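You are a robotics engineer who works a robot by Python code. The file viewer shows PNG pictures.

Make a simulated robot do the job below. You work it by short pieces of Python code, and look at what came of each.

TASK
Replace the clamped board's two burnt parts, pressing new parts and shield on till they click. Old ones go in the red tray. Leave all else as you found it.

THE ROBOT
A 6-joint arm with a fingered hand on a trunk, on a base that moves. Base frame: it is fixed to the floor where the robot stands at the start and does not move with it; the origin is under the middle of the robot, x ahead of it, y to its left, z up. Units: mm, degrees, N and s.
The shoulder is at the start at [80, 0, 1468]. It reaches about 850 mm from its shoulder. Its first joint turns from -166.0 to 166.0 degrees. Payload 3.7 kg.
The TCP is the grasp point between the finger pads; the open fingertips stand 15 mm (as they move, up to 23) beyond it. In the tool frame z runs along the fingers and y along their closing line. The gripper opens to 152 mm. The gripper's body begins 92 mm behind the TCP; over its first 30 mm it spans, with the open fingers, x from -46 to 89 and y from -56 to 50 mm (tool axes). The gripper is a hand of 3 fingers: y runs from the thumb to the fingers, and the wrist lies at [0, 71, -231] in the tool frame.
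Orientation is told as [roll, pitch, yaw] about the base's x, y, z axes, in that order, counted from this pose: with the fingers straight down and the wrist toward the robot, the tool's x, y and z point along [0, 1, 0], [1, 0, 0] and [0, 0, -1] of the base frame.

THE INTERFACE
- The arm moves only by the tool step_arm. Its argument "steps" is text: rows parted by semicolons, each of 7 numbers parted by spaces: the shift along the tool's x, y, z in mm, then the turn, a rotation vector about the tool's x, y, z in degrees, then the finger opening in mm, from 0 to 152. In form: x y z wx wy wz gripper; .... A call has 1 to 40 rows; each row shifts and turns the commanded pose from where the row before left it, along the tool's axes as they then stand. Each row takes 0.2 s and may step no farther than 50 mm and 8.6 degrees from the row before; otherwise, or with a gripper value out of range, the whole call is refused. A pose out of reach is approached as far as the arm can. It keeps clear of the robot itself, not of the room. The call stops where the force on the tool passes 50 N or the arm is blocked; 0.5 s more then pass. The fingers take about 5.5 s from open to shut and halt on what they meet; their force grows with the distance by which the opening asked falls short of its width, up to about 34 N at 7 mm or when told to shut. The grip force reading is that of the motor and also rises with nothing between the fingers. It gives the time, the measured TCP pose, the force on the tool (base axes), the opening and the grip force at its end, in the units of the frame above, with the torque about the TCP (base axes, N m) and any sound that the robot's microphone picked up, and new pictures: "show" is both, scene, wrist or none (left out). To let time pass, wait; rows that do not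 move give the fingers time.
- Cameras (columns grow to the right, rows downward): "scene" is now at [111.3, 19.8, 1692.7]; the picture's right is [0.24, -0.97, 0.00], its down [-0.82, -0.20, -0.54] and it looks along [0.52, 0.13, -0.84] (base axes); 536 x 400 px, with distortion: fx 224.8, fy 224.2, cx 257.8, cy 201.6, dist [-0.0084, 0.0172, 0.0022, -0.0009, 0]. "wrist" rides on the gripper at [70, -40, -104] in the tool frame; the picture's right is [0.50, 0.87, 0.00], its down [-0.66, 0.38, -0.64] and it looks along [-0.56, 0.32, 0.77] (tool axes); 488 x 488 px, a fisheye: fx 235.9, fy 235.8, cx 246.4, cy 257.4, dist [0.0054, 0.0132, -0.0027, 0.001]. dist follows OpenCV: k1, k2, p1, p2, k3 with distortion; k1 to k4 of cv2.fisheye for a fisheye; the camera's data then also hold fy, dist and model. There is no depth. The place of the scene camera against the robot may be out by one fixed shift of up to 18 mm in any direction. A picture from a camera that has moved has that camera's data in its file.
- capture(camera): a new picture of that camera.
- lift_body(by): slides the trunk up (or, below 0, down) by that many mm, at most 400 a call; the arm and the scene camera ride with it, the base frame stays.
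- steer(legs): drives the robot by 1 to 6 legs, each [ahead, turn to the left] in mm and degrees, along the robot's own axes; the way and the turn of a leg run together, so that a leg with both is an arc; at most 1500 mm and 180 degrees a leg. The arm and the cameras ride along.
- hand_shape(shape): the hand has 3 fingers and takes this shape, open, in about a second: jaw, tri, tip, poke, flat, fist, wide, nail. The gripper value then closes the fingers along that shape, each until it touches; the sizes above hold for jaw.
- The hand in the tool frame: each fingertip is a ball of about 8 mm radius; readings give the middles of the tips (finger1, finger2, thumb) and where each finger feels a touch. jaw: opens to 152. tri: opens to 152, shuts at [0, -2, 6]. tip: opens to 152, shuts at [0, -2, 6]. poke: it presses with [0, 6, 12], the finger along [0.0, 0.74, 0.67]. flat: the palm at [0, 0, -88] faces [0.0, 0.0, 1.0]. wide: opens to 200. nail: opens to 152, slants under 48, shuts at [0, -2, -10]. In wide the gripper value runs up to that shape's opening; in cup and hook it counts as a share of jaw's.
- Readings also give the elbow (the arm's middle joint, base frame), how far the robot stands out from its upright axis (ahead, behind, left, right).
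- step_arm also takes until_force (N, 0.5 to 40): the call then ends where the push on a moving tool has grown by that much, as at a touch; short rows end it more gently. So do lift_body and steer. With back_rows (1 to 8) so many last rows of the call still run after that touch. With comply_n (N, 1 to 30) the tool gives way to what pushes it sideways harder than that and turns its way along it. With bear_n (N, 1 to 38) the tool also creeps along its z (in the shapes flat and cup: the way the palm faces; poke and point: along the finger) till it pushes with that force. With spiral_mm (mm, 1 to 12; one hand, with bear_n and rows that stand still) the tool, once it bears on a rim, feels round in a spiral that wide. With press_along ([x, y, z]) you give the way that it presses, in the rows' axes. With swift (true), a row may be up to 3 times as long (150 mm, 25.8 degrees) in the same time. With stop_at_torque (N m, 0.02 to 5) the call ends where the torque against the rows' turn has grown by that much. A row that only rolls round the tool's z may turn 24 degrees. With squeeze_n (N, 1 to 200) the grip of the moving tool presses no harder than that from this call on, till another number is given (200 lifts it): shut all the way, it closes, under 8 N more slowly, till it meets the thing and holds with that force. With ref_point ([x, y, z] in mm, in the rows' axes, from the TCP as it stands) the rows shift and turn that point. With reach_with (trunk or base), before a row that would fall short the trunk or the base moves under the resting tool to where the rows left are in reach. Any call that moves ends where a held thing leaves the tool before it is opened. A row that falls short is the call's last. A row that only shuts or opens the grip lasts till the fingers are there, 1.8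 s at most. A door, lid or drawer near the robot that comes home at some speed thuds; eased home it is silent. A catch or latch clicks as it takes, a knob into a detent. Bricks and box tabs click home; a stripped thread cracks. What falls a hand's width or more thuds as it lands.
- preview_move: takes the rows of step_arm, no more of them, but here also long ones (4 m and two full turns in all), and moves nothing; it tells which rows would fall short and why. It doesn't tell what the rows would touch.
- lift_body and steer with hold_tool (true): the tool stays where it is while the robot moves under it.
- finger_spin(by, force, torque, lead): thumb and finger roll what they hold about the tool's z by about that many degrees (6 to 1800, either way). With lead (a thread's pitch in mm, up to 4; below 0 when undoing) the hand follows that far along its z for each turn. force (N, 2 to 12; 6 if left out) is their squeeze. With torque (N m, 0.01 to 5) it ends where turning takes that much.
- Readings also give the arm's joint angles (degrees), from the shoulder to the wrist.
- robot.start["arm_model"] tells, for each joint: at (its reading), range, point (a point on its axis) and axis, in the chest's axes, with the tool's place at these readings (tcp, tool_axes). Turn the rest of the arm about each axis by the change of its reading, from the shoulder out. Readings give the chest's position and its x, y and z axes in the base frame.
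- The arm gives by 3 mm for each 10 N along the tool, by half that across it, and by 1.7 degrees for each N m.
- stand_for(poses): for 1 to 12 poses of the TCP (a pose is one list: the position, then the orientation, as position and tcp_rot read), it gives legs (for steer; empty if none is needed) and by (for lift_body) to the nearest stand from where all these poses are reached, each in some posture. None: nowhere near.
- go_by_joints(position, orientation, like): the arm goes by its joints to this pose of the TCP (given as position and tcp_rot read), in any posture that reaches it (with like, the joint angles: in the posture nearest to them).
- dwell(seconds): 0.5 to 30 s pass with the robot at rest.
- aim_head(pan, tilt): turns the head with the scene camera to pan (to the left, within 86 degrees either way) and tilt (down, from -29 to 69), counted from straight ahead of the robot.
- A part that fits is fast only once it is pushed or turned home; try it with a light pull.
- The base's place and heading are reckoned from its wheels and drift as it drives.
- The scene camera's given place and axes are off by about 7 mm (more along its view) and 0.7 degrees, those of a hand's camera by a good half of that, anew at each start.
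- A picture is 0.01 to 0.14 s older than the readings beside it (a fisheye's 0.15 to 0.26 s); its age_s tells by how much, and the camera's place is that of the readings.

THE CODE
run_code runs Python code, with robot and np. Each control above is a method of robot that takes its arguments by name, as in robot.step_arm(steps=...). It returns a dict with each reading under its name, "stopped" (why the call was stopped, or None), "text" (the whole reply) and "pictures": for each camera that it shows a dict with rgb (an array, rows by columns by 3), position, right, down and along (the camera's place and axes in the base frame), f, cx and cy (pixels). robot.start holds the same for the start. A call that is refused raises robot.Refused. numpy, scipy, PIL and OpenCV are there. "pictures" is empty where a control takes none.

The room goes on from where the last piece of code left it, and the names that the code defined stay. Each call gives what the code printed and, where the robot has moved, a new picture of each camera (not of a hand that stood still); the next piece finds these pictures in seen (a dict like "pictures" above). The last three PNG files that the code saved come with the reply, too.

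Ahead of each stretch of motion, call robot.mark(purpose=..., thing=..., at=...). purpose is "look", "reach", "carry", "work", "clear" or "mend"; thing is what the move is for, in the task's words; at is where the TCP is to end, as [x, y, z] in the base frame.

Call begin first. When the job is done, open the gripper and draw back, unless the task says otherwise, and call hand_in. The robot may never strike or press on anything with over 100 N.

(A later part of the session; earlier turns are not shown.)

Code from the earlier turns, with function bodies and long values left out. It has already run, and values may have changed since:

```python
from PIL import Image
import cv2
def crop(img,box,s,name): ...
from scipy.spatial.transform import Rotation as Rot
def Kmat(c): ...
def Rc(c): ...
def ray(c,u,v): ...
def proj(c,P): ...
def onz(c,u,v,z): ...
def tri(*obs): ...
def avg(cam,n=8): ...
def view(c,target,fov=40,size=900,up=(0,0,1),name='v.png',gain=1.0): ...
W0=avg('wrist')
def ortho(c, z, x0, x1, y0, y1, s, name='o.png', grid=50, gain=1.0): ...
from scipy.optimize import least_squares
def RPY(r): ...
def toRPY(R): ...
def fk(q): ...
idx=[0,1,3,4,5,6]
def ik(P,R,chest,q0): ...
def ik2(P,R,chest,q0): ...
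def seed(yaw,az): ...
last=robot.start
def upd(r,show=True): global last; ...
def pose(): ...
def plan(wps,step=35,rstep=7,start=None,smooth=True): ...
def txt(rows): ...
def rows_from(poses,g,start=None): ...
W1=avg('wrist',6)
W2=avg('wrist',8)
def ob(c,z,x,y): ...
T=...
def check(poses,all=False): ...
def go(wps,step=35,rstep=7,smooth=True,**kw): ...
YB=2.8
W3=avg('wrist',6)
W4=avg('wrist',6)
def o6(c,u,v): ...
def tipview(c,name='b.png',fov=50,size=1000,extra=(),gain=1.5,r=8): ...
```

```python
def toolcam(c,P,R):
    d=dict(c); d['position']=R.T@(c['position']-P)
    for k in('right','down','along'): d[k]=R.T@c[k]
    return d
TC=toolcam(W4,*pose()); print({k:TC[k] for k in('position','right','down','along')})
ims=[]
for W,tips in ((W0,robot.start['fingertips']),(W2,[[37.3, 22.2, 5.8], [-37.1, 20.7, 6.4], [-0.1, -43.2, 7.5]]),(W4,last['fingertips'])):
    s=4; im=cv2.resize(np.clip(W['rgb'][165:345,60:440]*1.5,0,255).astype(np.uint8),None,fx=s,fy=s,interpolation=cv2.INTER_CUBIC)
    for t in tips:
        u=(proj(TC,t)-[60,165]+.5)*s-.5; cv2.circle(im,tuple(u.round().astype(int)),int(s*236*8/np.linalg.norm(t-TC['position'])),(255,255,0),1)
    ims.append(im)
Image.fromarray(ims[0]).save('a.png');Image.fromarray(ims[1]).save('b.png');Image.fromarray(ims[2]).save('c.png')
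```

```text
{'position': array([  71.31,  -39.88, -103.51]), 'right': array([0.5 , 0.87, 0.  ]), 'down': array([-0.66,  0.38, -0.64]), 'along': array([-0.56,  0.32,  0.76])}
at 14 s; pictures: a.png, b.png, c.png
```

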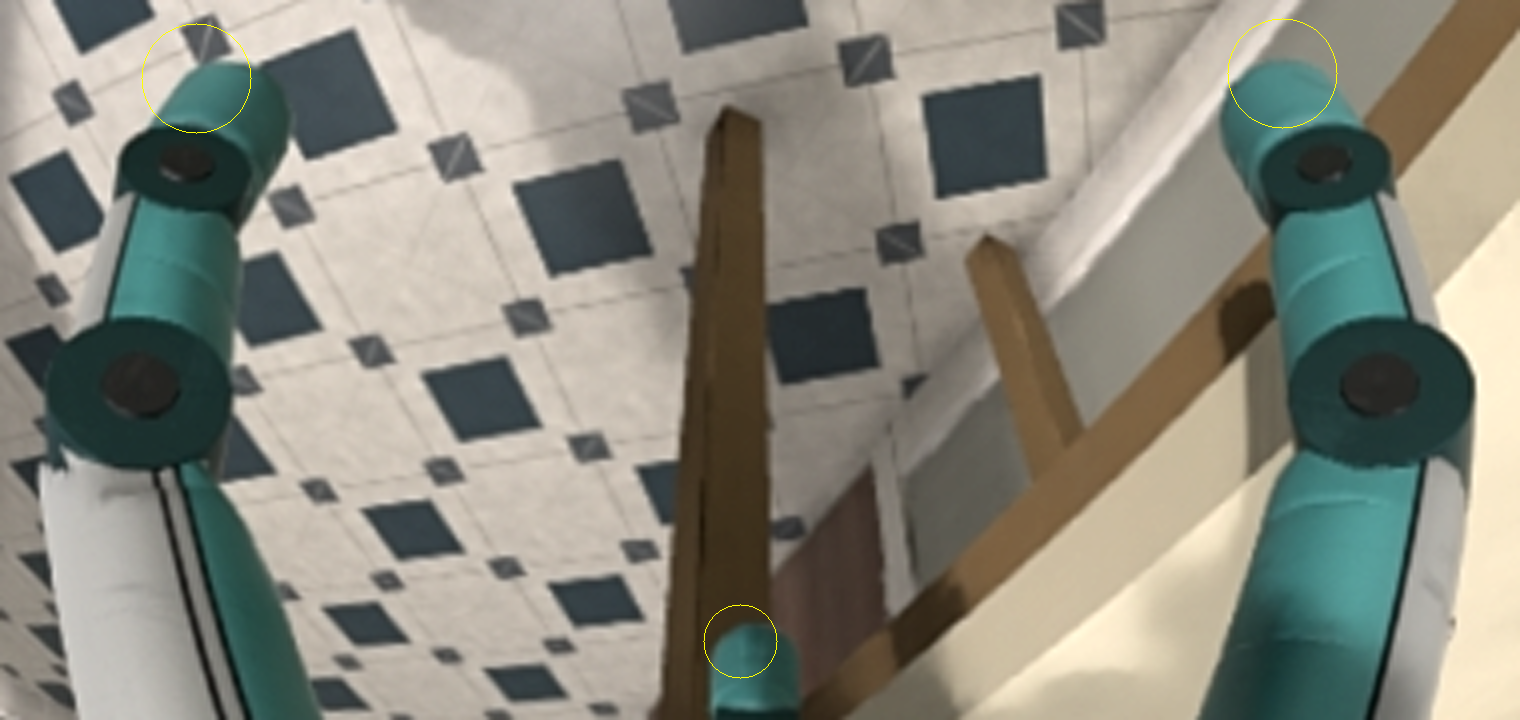

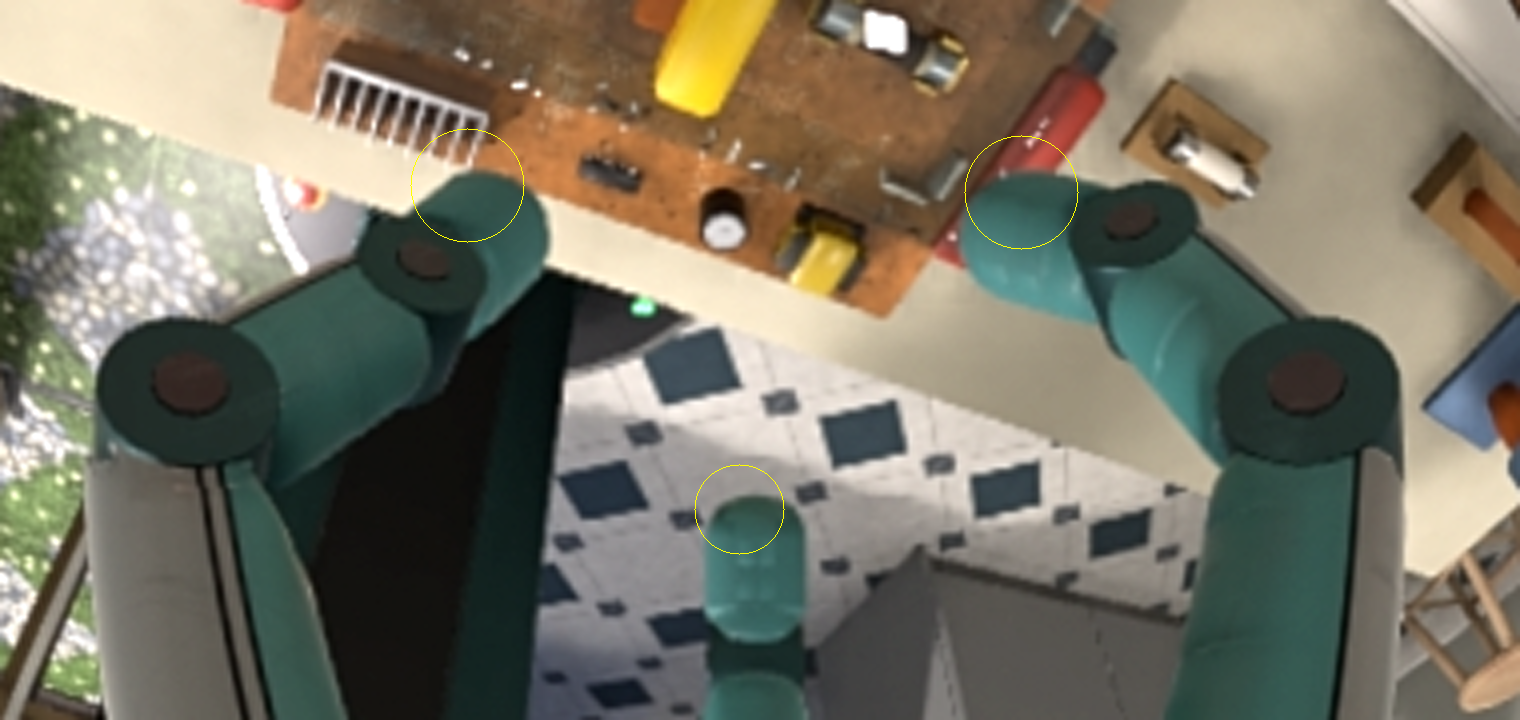

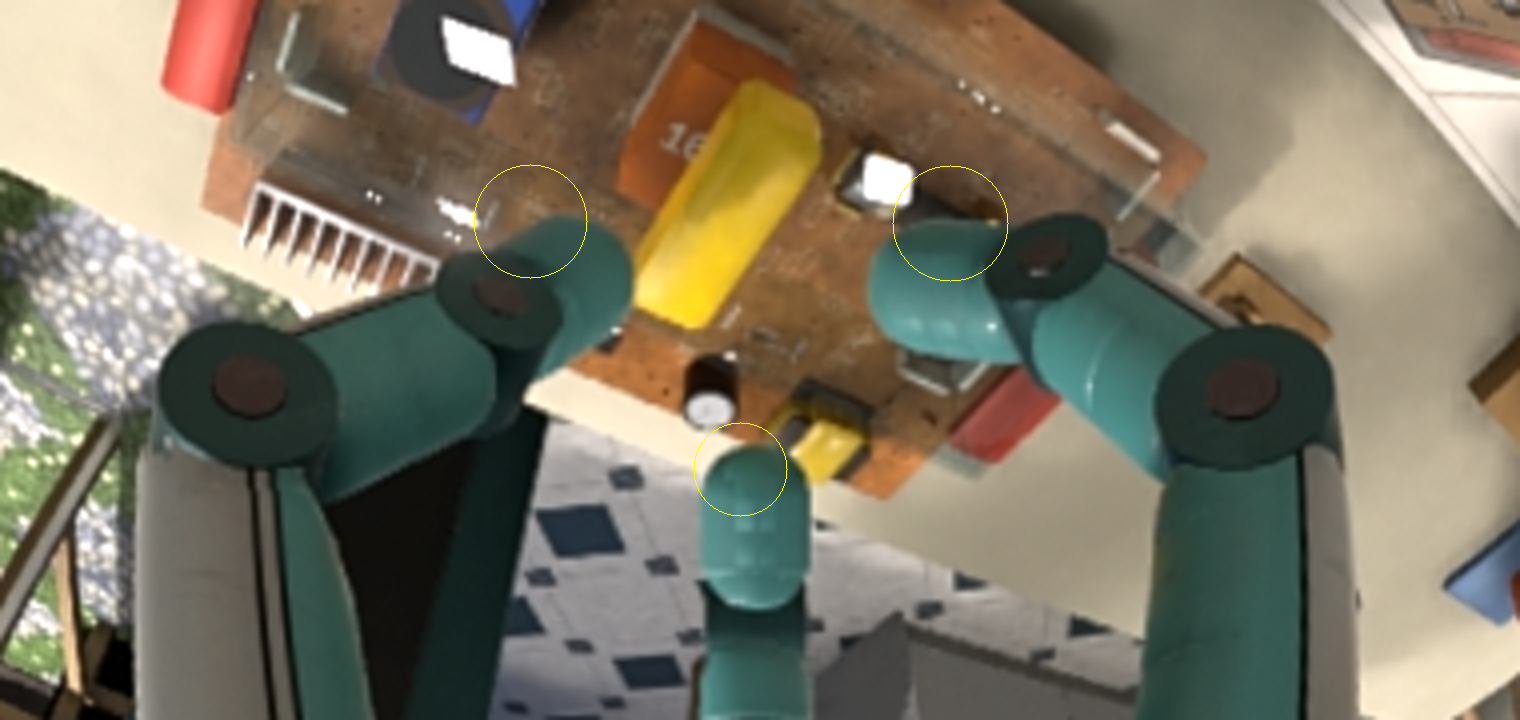

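```python
TCn=dict(TC); TCn['position']=np.array([70,-40,-104.])
tipsR=[robot.start['fingertips'],[[37.3, 22.2, 5.8], [-37.1, 20.7, 6.4], [-0.1, -43.2, 7.5]],last['fingertips']]
tipsO=[[(1281,118),(755,667),(230,122)],[(1027,240),(755,546),(484,238)],[(935,286),(756,500),(570,281)]]
def f(x):
    c=dict(TCn); c['position']=TCn['position']+[x[0],x[1],0]; r=[]
    for k,(T_,O) in enumerate(zip(tipsR,tipsO)):
        for t,o in zip(T_,O):
            t=np.array(t); e=np.r_[t[:2]/np.linalg.norm(t[:2]),0]
            r+=list(proj(c,t+x[2]*e+[0,0,x[3]])-((np.array(o)+.5)/4-.5+[60,165]))
    return r
s=least_squares(f,np.zeros(4)); print(s.x,np.round(s.fun,1))
for W,P,r in ((W0,robot.start['position'],robot.start['tcp_rot']),(W1,[431.9, -20.1, 960.6],[0.0, -3.7, -93.1]),(W2,[515.4, 166.5, 960.4],[0.1, -3.7, -91.2]),(W3,[516.6, 166.5, 932.4],[0.0, -3.7, -91.2])):
    t=toolcam(W,np.array(P),RPY(r)); print(t['position'],t['along']*100)
print(robot.capture(camera='wrist')['text'])
```

```text
[ 4.18 -4.04 -2.84 -5.16] [ 1.   2.4 -1.1 -0.7 -2.6  1.9 -1.7  1.9 -0.8 -2.6  3.6  0.2  3.4 -2.  -0.7 -0.8 -1.9 -1.4]
[  69.32  -37.18 -103.16] [-55.53  32.3   76.64]
[  70.39  -39.95 -102.39] [-55.71  32.16  76.57]
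[  71.11  -40.43 -102.9 ] [-55.5   32.33  76.65]
[  69.64  -40.04 -104.  ] [-55.65  32.28  76.55]
taken
at 14 s; pictures: none, as the robot has not moved
```

```python
robot.mark(purpose='reach',thing='shield',at=[531,169.5,875])
go([([531,169.5,875],[0,0,YB-90],50)],step=10,until_force=4)
W5=avg('wrist',6); v=tipview(W5); print(W5['position'])
```

```text
{'stopped': "stopped in row 4: the force on the tool changed by as much as was asked; the commanded pose now lies on the row's line, as far along as the tool got", 'time_s': 15.3, 'position': [531.0, 168.7, 884.1], 'tcp_rot': [0.1, 0.2, -87.1], 'ft_force': [0.0, -0.1, 1.9], 'ft_torque': [-0.03, 0.04, -0.01], 'gripper_width': 49.7, 'gripper_force': 0.0}
   shape: jaw | fingertips: [[29.6, 16.1, 5.1], [-29.6, 16.5, 6.5], [-0.2, -33.2, 5.9]] | touch: [-, [-27.5, 18.8, 15.8], -] | joint angles: [13.8, 13.5, 0.0, 83.7, 40.3, -104.9, 83.3] | joints allow a turn about the tool's z of: [80.0, -20.0] | chest position: [82.5, 173.4, 1440.7] | stopped in row 4: the force on the tool changed by as much as was asked; the commanded pose now lies on the row's line, as far along as the tool got
[598.5 212.5 988.6]
at 15 s; pictures: scene, wrist, b.png
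```

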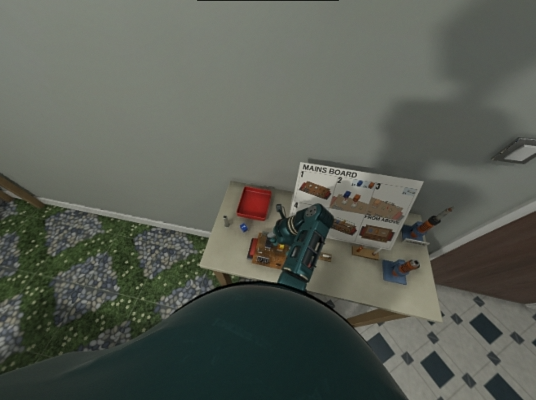

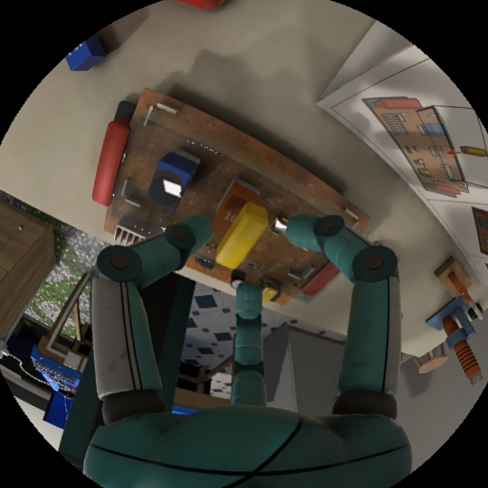

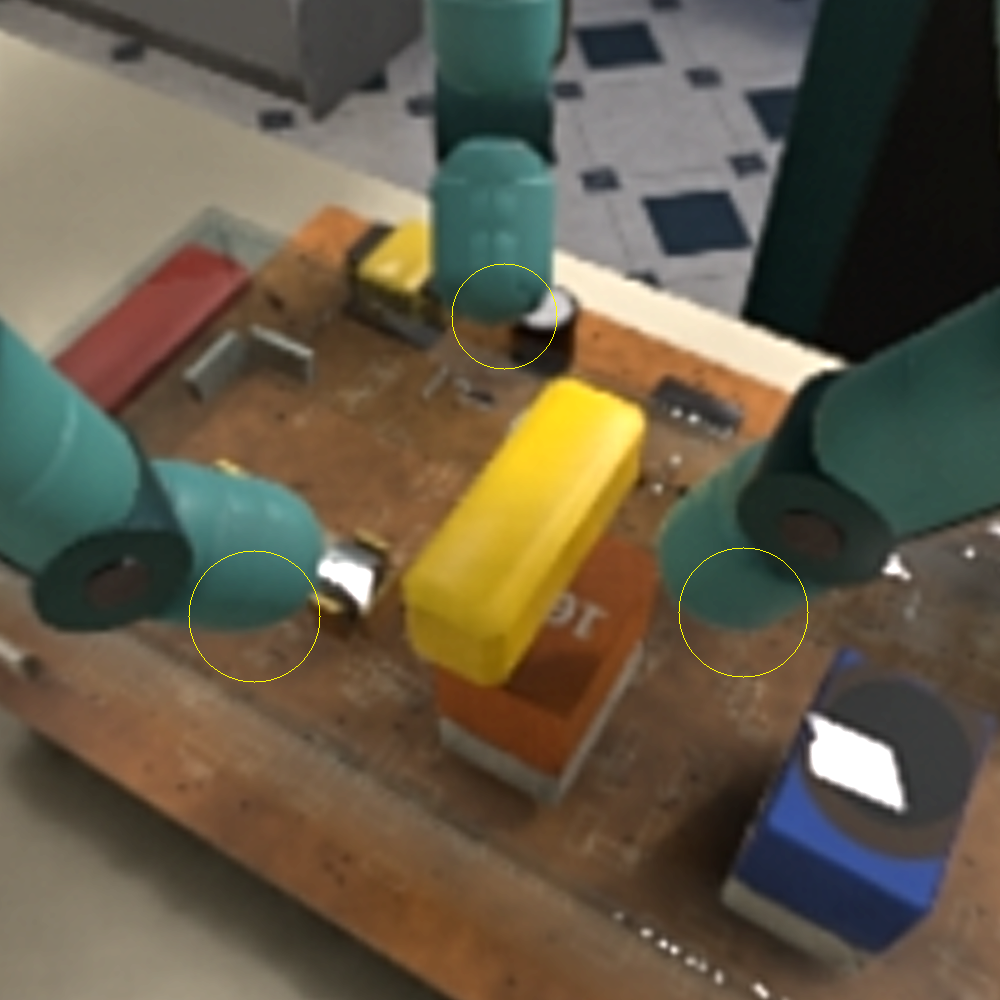

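```python
ortho(W5,884,480,580,110,230,10,'a.png',grid=10,gain=1.4);
v4=view(W4,[530,172,878],fov=30,size=700,name=None,gain=1.2);v5=view(W5,[530,172,878],fov=34,size=700,name=None,gain=1.2)
Image.fromarray(np.hstack([v4['rgb'],v5['rgb']])).save('b.png')
```

```text
at 15 s; pictures: a.png, b.png
```

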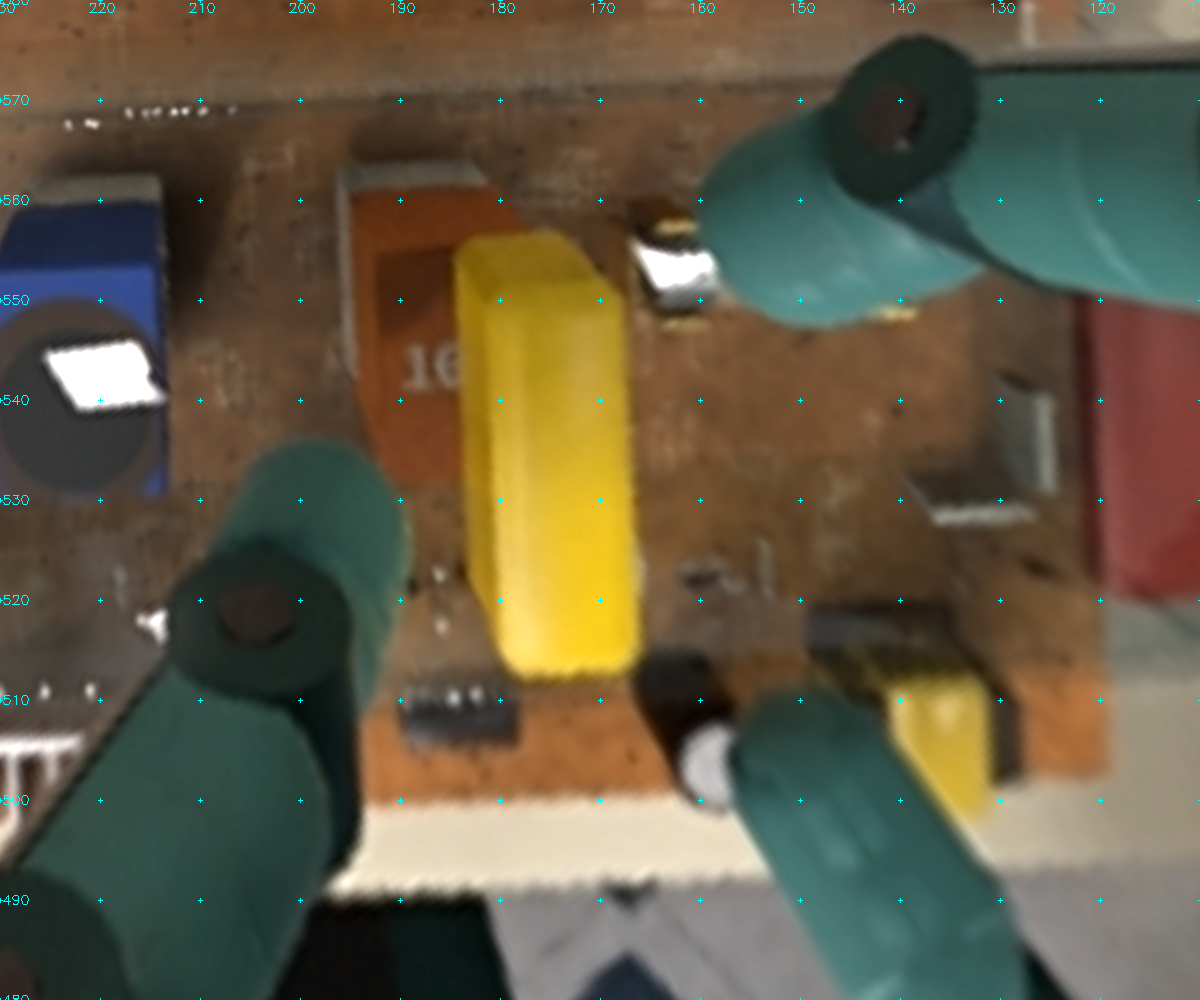

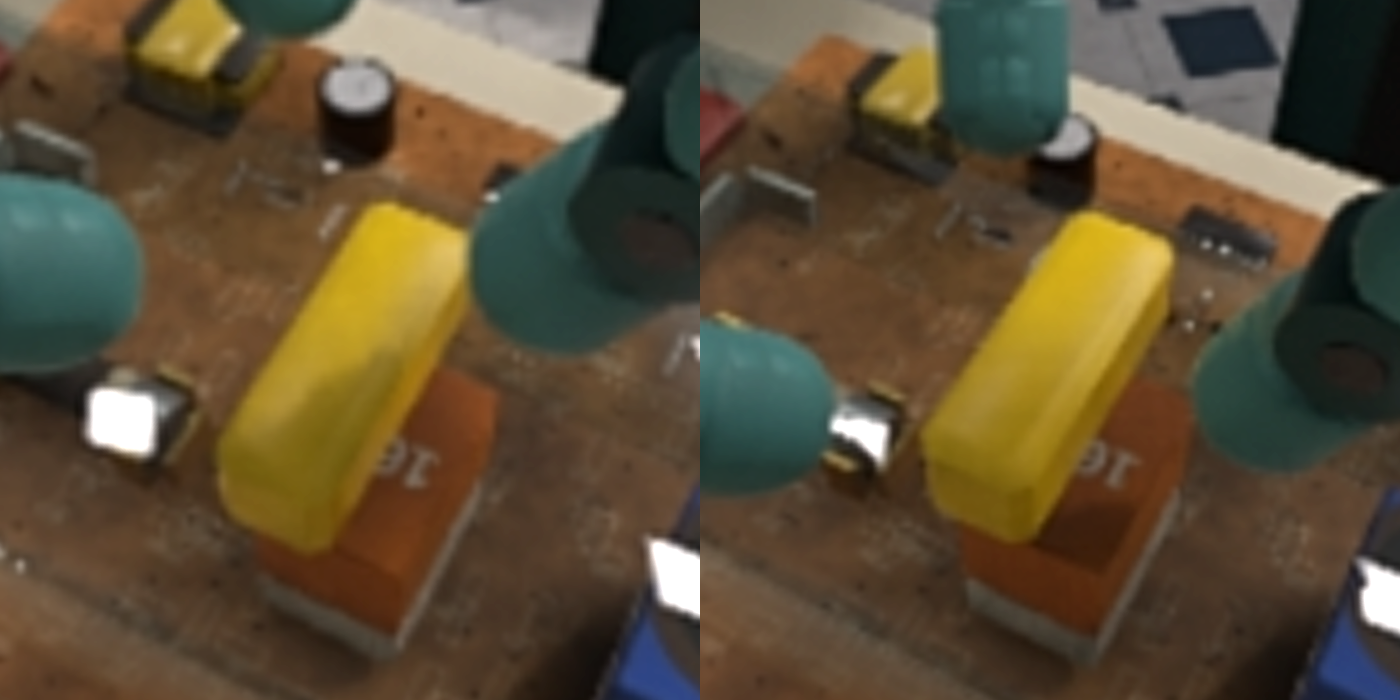

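```python
def rel(d,g,n=1,rot=(0,0,0),hold=0,**kw):
    """shift d and turn rot in base axes, over n rows"""
    P,R=pose(); rows=[np.r_[R.T@np.array(d,float)/n,R.T@np.array(rot,float)/n,g]]*n+[np.r_[np.zeros(6),g]]*hold
    return upd(robot.step_arm(steps=txt(rows),**kw))
robot.mark(purpose='reach',thing='shield',at=[536,172.5,885])
rel([5,3.8,1.2],50,n=2)
W6=avg('wrist',4)
upd(robot.step_arm(steps='0 0 0 0 0 0 0; 0 0 0 0 0 0 0; 0 0 0 0 0 0 0',squeeze_n=22))
W7=avg('wrist',6); v=tipview(W7); print(W7['position'])
```

```text
{'stopped': None, 'time_s': 16.0, 'position': [536.0, 172.5, 887.3], 'tcp_rot': [0.2, 0.3, -87.1], 'ft_force': [-1.3, -0.2, 0.2], 'ft_torque': [0.01, 0.03, 0.03], 'gripper_width': 49.2, 'gripper_force': 0.0}
   shape: jaw | fingertips: [[29.6, 16.1, 5.1], [-29.6, 16.5, 6.5], [-0.2, -33.2, 5.9]] | joint angles: [13.2, 14.5, 0.0, 82.7, 40.4, -104.5, 83.7] | joints allow a turn about the tool's z of: [80.0, -20.0] | chest position: [82.4, 173.4, 1440.7]
{'stopped': None, 'time_s': 18.6, 'position': [536.3, 171.2, 885.7], 'tcp_rot': [0.2, 0.2, -87.1], 'ft_force': [1.6, -2.7, -0.5], 'ft_torque': [-0.01, -0.03, -0.07], 'gripper_width': 16.0, 'gripper_force': 22.2}
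   mean force: [0.31, -0.86, 0.09] | shape: jaw | fingertips: [[6.6, 4.0, 5.3], [-5.7, 4.5, 4.0], [-0.2, -20.6, 4.3]] | touch: [[4.8, -1.2, 5.0], [-4.8, 0.2, 4.6], [-0.4, -16.0, 4.6]] | joint angles: [13.3, 14.5, 0.0, 82.6, 40.3, -104.4, 83.5] | joints allow a turn about the tool's z of: [80.0, -20.0] | chest position: [84.6, 171.9, 1441.6]
[604.8 214.1 989.6]
at 19 s; pictures: scene, wrist, b.png
```

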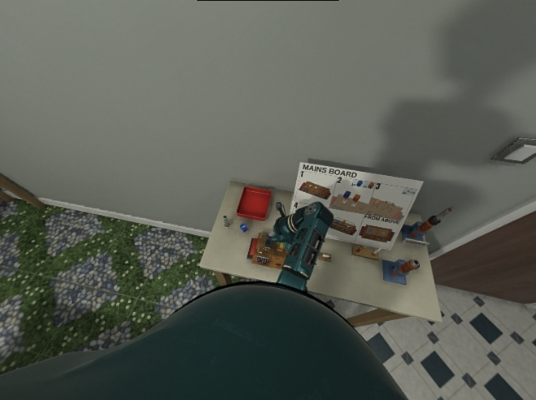

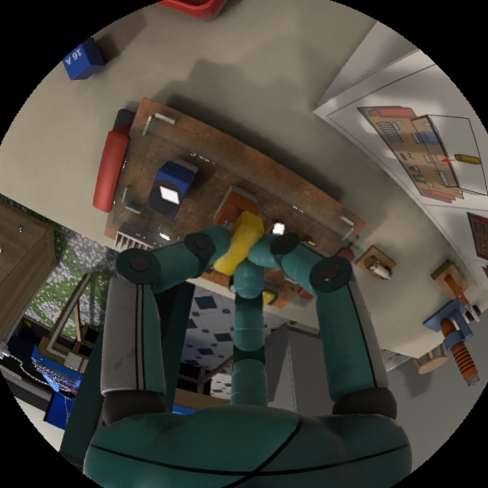

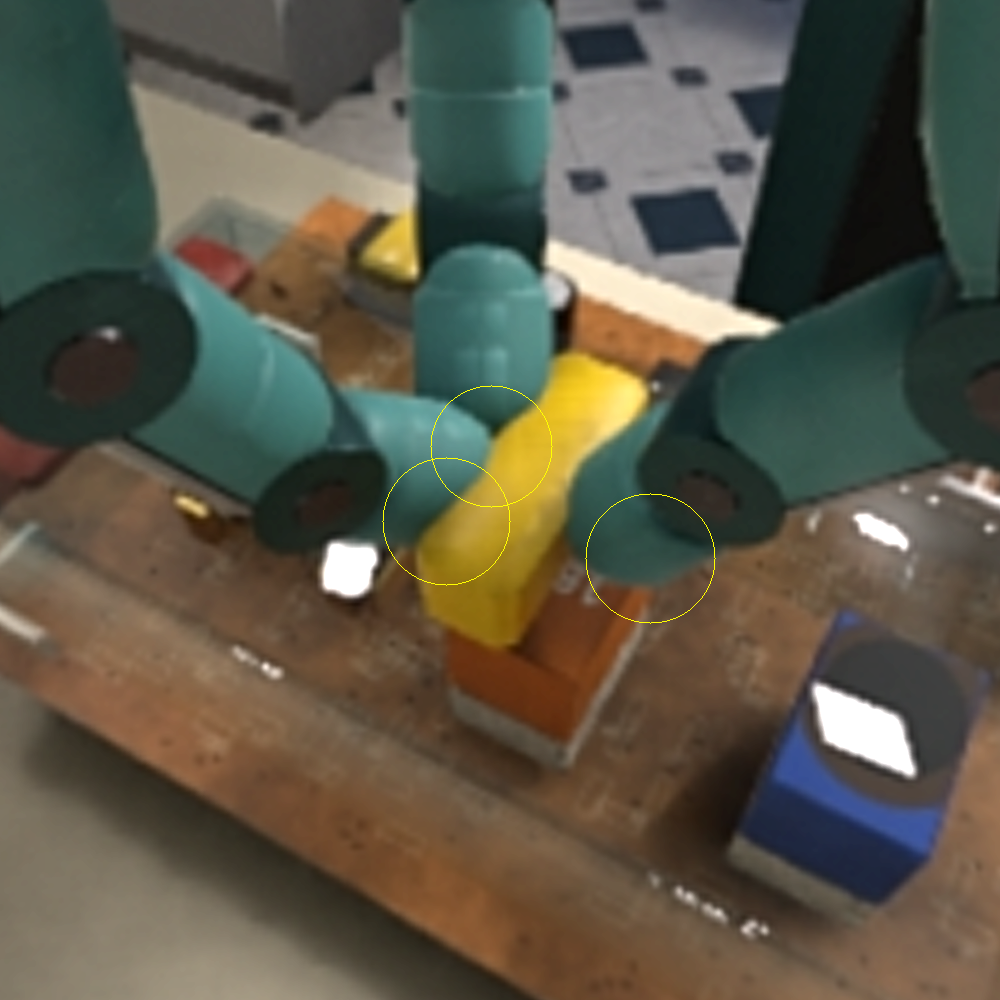

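```python
SH_grasp=dict(last); 
robot.mark(purpose='work',thing='shield',at=[536,171.5,902])
rel([0,0,16],0,n=6)
W8=avg('wrist',6); v=tipview(W8); print(W8['position'])
```

```text
{'stopped': 'stopped in row 6: the held thing left the tool; the commanded pose is now the measured one', 'time_s': 20.3, 'position': [535.7, 171.3, 903.1], 'tcp_rot': [0.2, 0.2, -87.1], 'ft_force': [-0.6, 0.2, -1.0], 'ft_torque': [0.03, -0.03, 0.02], 'gripper_width': 9.1, 'gripper_force': 0.0}
   shape: jaw | fingertips: [[6.3, 3.9, 6.1], [-5.5, 4.1, 5.1], [-0.5, -9.8, 3.3]] | joint angles: [13.2, 14.5, 0.0, 86.2, 41.0, -107.2, 86.0] | joints allow a turn about the tool's z of: [80.0, -10.0] | chest position: [82.3, 173.4, 1441.0] | heard: pop | stopped in row 6: the held thing left the tool; the commanded pose is now the measured one
[ 604.4  215.2 1006.4]
at 20 s; pictures: scene, wrist, b.png
```

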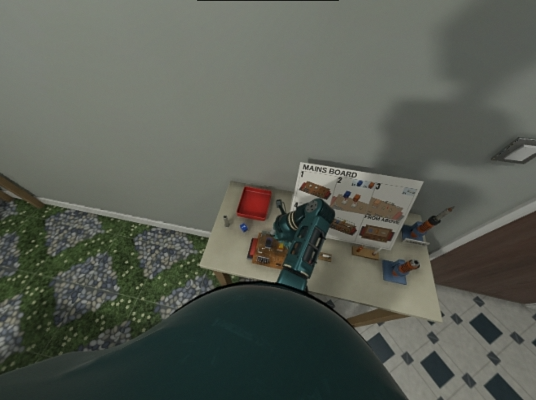

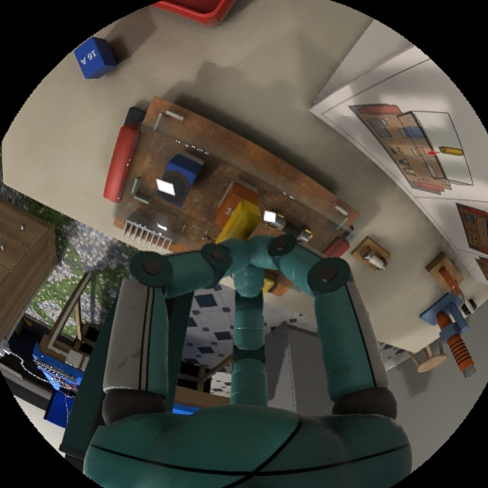

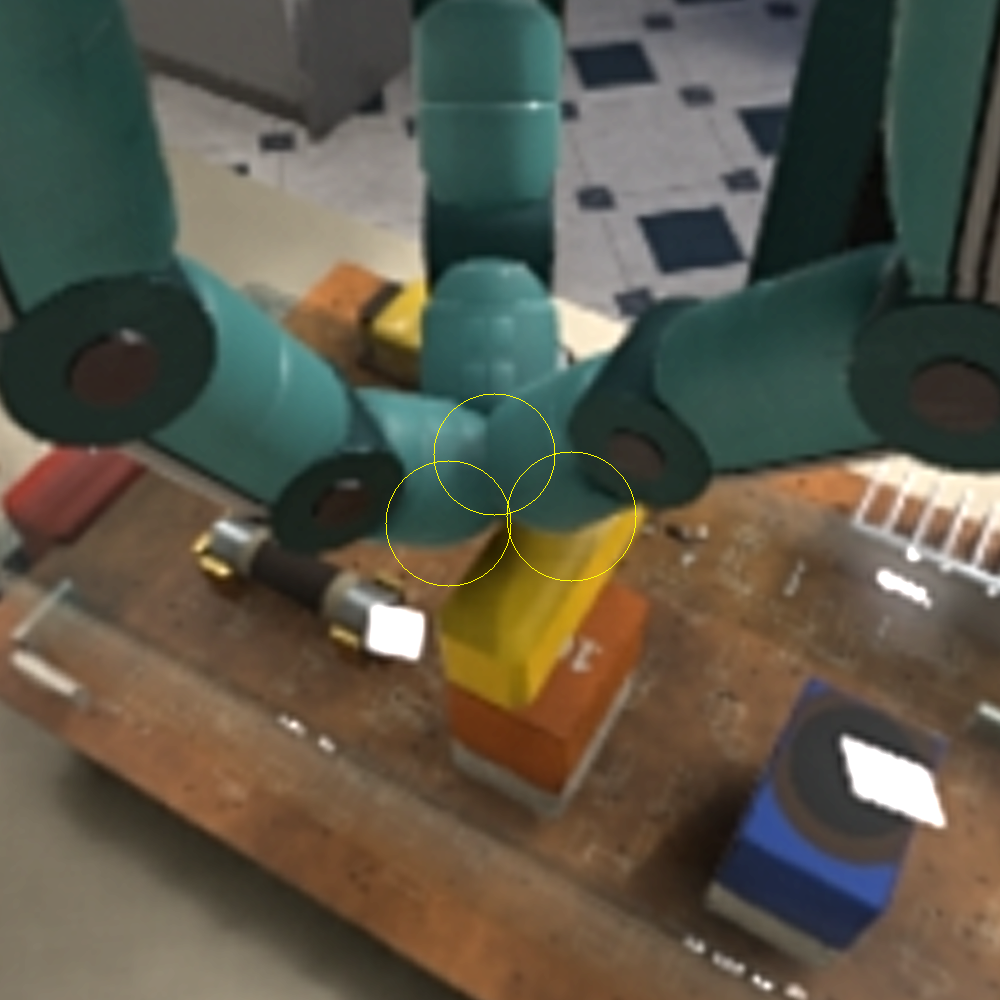

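```python
ortho(W8,825,430,600,50,300,6,'a.png',grid=20,gain=1.4)
v4=view(W4,[530,172,850],fov=70,size=800,name=None,gain=1.4);v5=view(W8,[530,172,850],fov=70,size=800,name=None,gain=1.4)
Image.fromarray(np.hstack([v4['rgb'],v5['rgb']])).save('b.png')
```

```text
at 20 s; pictures: a.png, b.png
```

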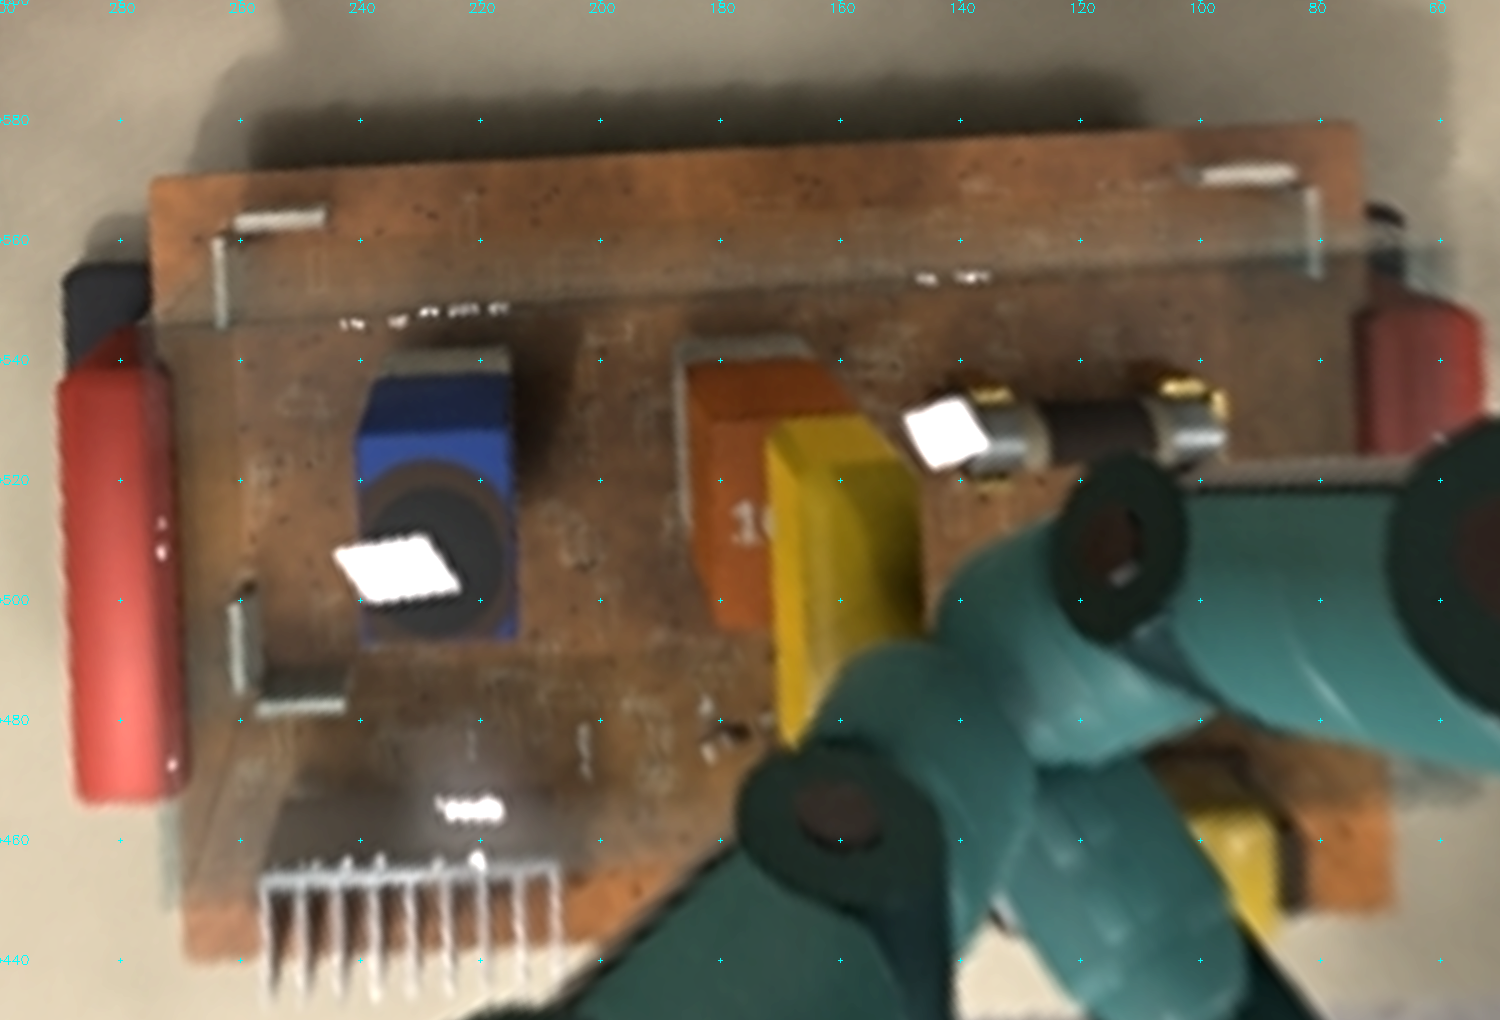

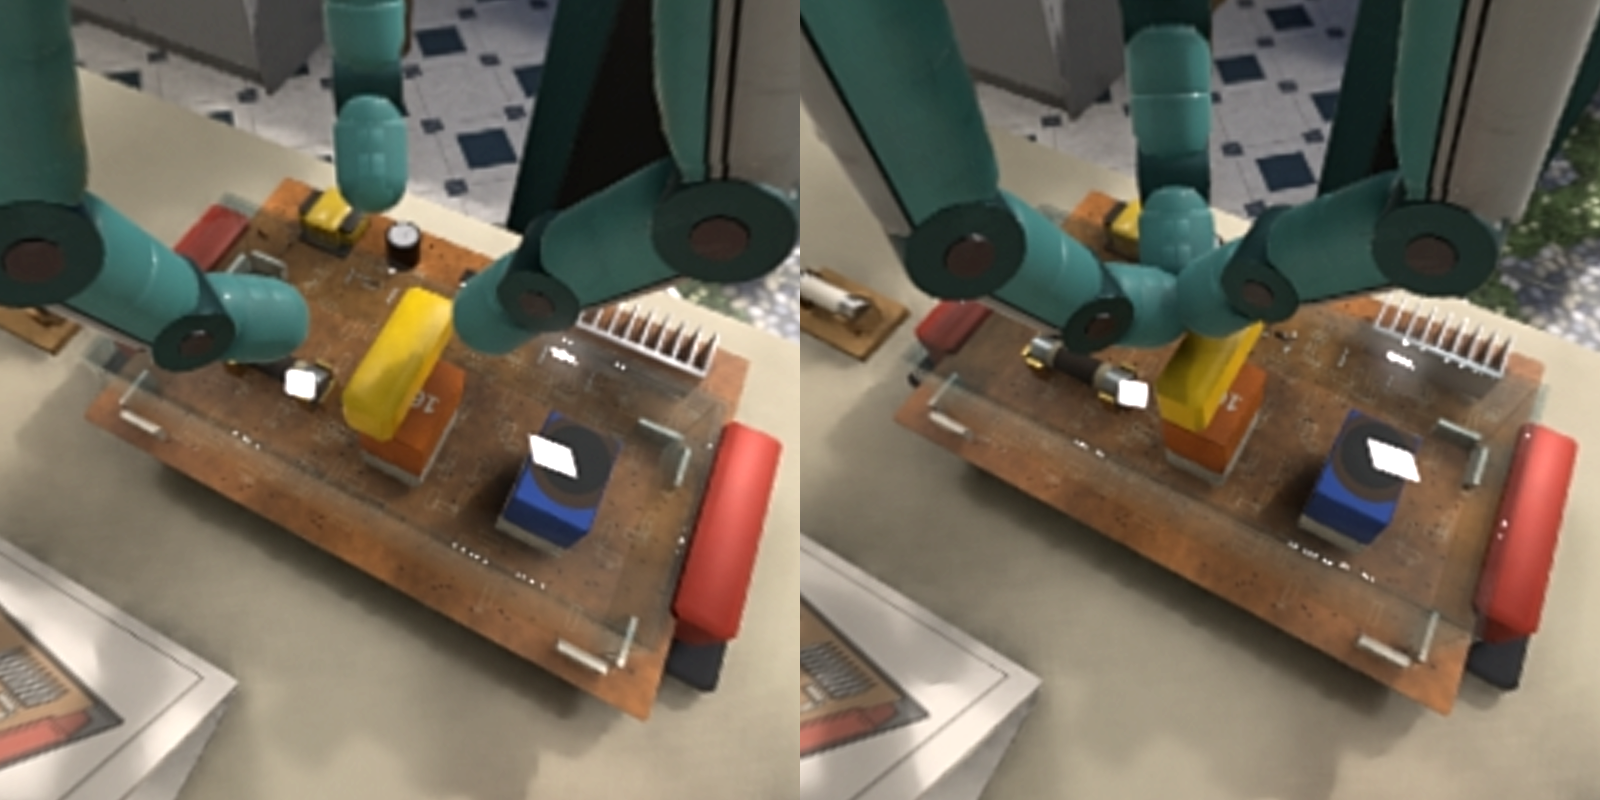

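```python
robot.mark(purpose='mend',thing='shield',at=[535.5,177,886])
rel([-0.5,5.3,0],44,n=1,hold=1)
W9=avg('wrist',6); print(W9['position'])
ortho(W9,889,480,580,110,230,10,'a.png',grid=10,gain=1.4)
rel([0,0,-19],44,n=10,until_force=2)
W10=avg('wrist',6); print(W10['position'])
ortho(W10,887,480,580,110,230,10,'b.png',grid=10,gain=1.4);
```

```text
{'stopped': None, 'time_s': 21.3, 'position': [534.8, 177.0, 903.6], 'tcp_rot': [0.2, 0.2, -87.1], 'ft_force': [-0.1, 0.4, -0.8], 'ft_torque': [0.04, -0.04, 0.01], 'gripper_width': 44.3, 'gripper_force': 0.0}
   shape: jaw | fingertips: [[26.8, 15.2, 6.2], [-26.1, 15.1, 5.8], [-0.6, -31.6, 5.7]] | joint angles: [12.4, 14.2, 0.0, 86.6, 41.1, -106.8, 86.8] | joints allow a turn about the tool's z of: [80.0, -10.0] | chest position: [82.1, 173.3, 1441.0]
[ 602.9  220.9 1006.4]
{'stopped': "stopped in row 10: the force on the tool changed by as much as was asked; the commanded pose now lies on the row's line, as far along as the tool got", 'time_s': 23.9, 'position': [536.1, 176.3, 888.0], 'tcp_rot': [0.2, 0.2, -87.1], 'ft_force': [0.0, 0.2, 0.3], 'ft_torque': [0.02, -0.01, 0.0], 'gripper_width': 44.5, 'gripper_force': 0.1}
   shape: jaw | fingertips: [[26.8, 15.2, 6.2], [-26.1, 15.1, 5.8], [0.1, -29.9, 6.1]] | joint angles: [12.4, 14.1, 0.0, 83.6, 40.6, -104.5, 84.6] | joints allow a turn about the tool's z of: [80.0, -20.0] | chest position: [82.4, 173.3, 1440.9] | stopped in row 10: the force on the tool changed by as much as was asked; the commanded pose now lies on the row's line, as far along as the tool got
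[603.7 221.3 992.6]
at 24 s; pictures: scene, wrist, a.png, b.png
```

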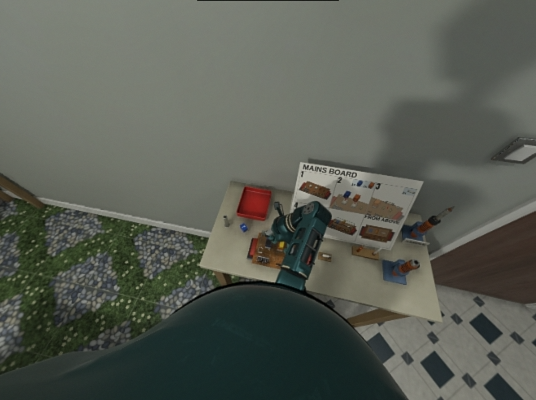

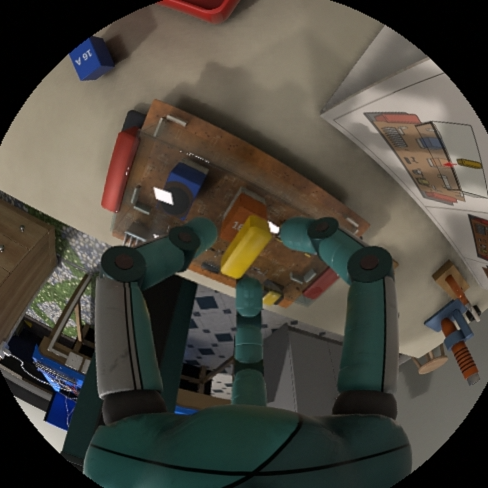

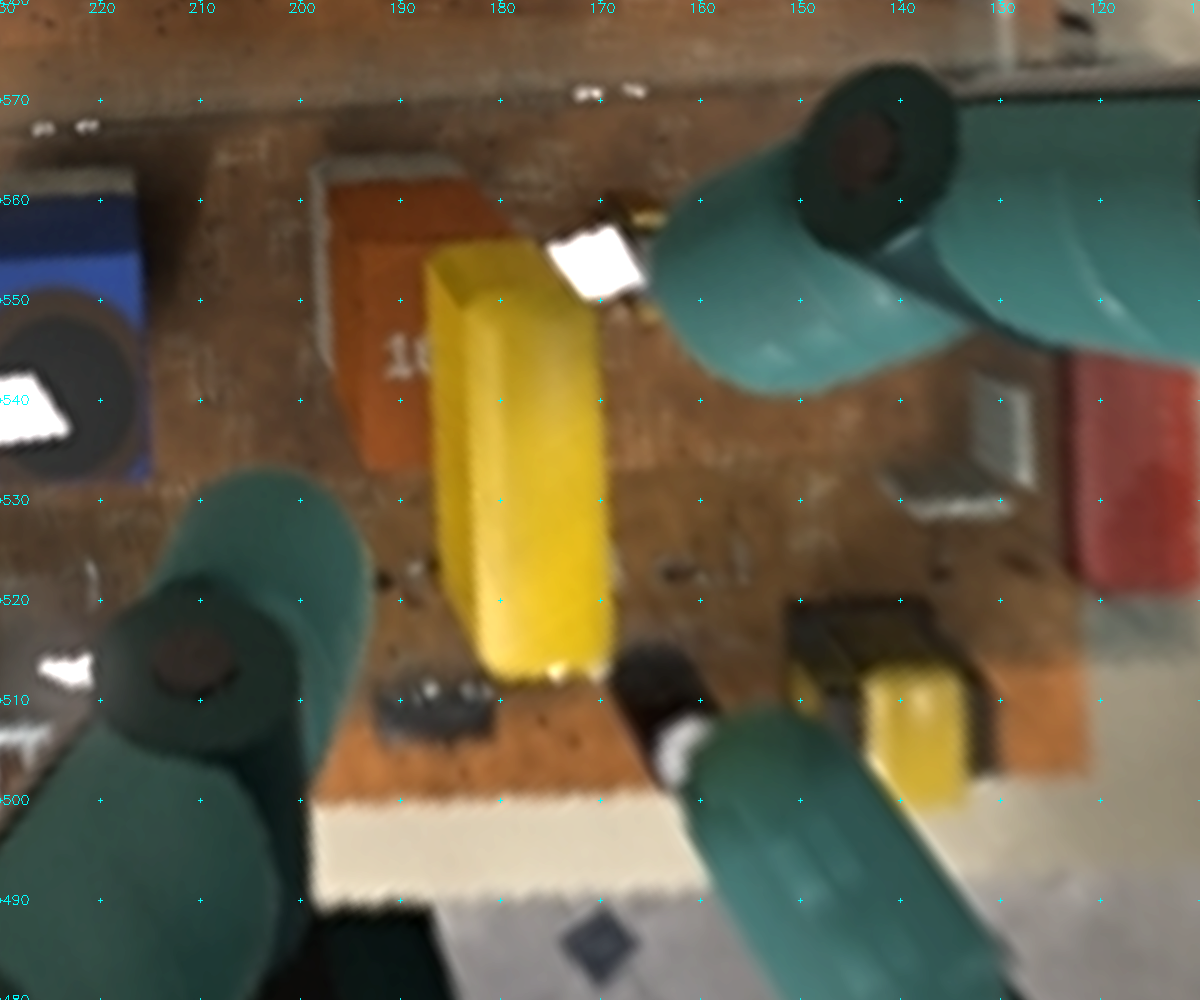

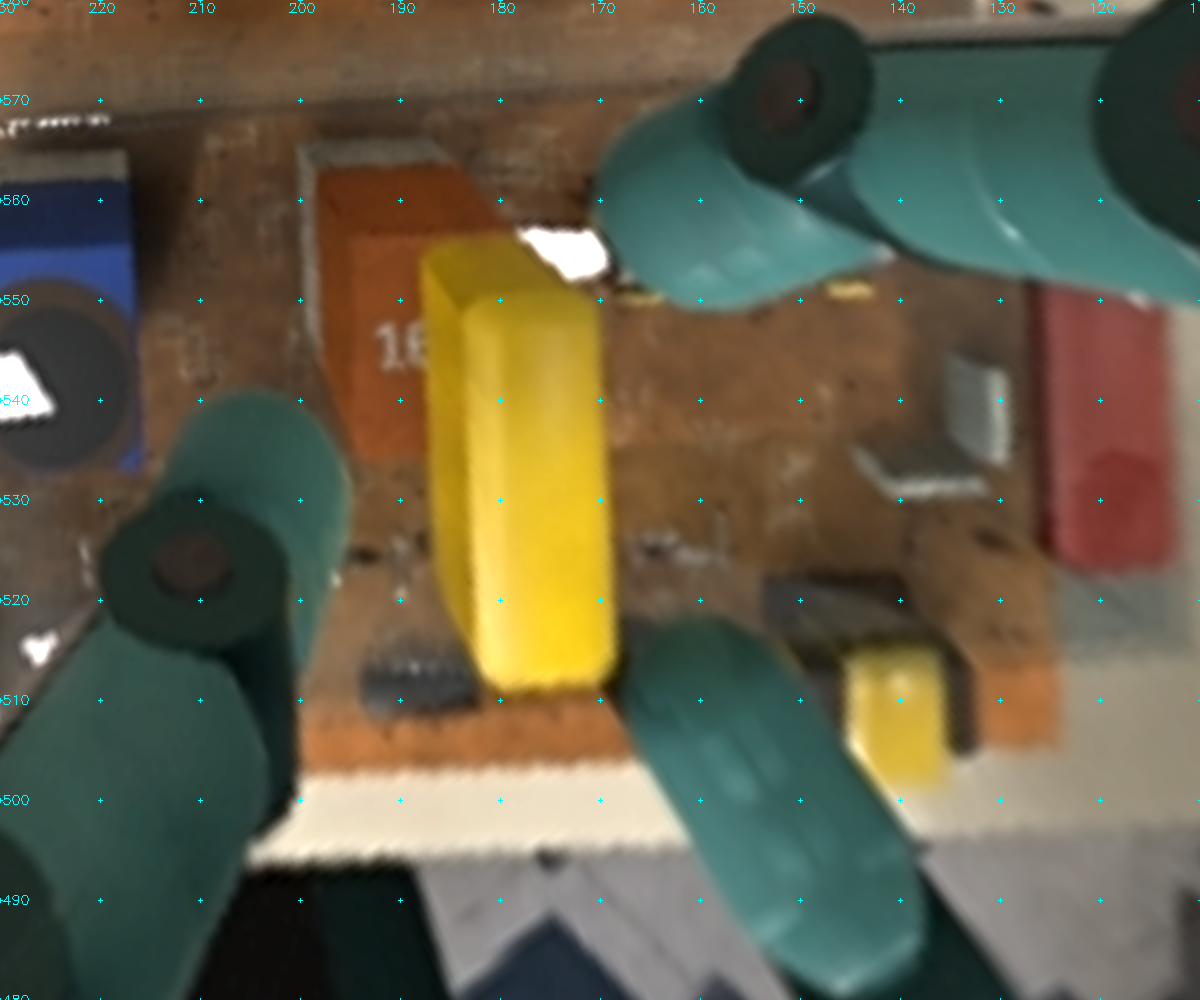

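```python
robot.mark(purpose='mend',thing='shield',at=[536,176.5,885])
upd(robot.step_arm(steps='0 0 1.5 2 0 0 44; 0 0 0 0 0 0 44; 0 0 0 0 0 0 0; 0 0 0 0 0 0 0; 0 0 0 0 0 0 0',squeeze_n=14,bear_n=3))
W11=avg('wrist',6); v=tipview(W11); print(W11['position'])
```

```text
{'stopped': None, 'time_s': 27.6, 'position': [536.3, 177.7, 889.1], 'tcp_rot': [0.5, 2.6, -87.1], 'ft_force': [2.0, -0.6, 2.1], 'ft_torque': [0.06, -0.02, -0.03], 'gripper_width': 14.6, 'gripper_force': 14.0}
   mean force: [1.3, -1.35, 3.37] | shape: jaw | fingertips: [[8.7, 4.7, 7.6], [-10.1, 4.7, 5.0], [0.1, -20.5, 5.8]] | touch: [[8.7, -1.1, 7.4], [-9.2, -1.0, 4.0], [-0.1, -15.0, 6.7]] | joint angles: [13.8, 14.6, 0.0, 82.4, 42.7, -104.7, 83.4] | joints allow a turn about the tool's z of: [80.0, -20.0] | chest position: [82.6, 173.1, 1441.0]
[604.8 215.9 994.6]
at 28 s; pictures: scene, wrist, b.png
```

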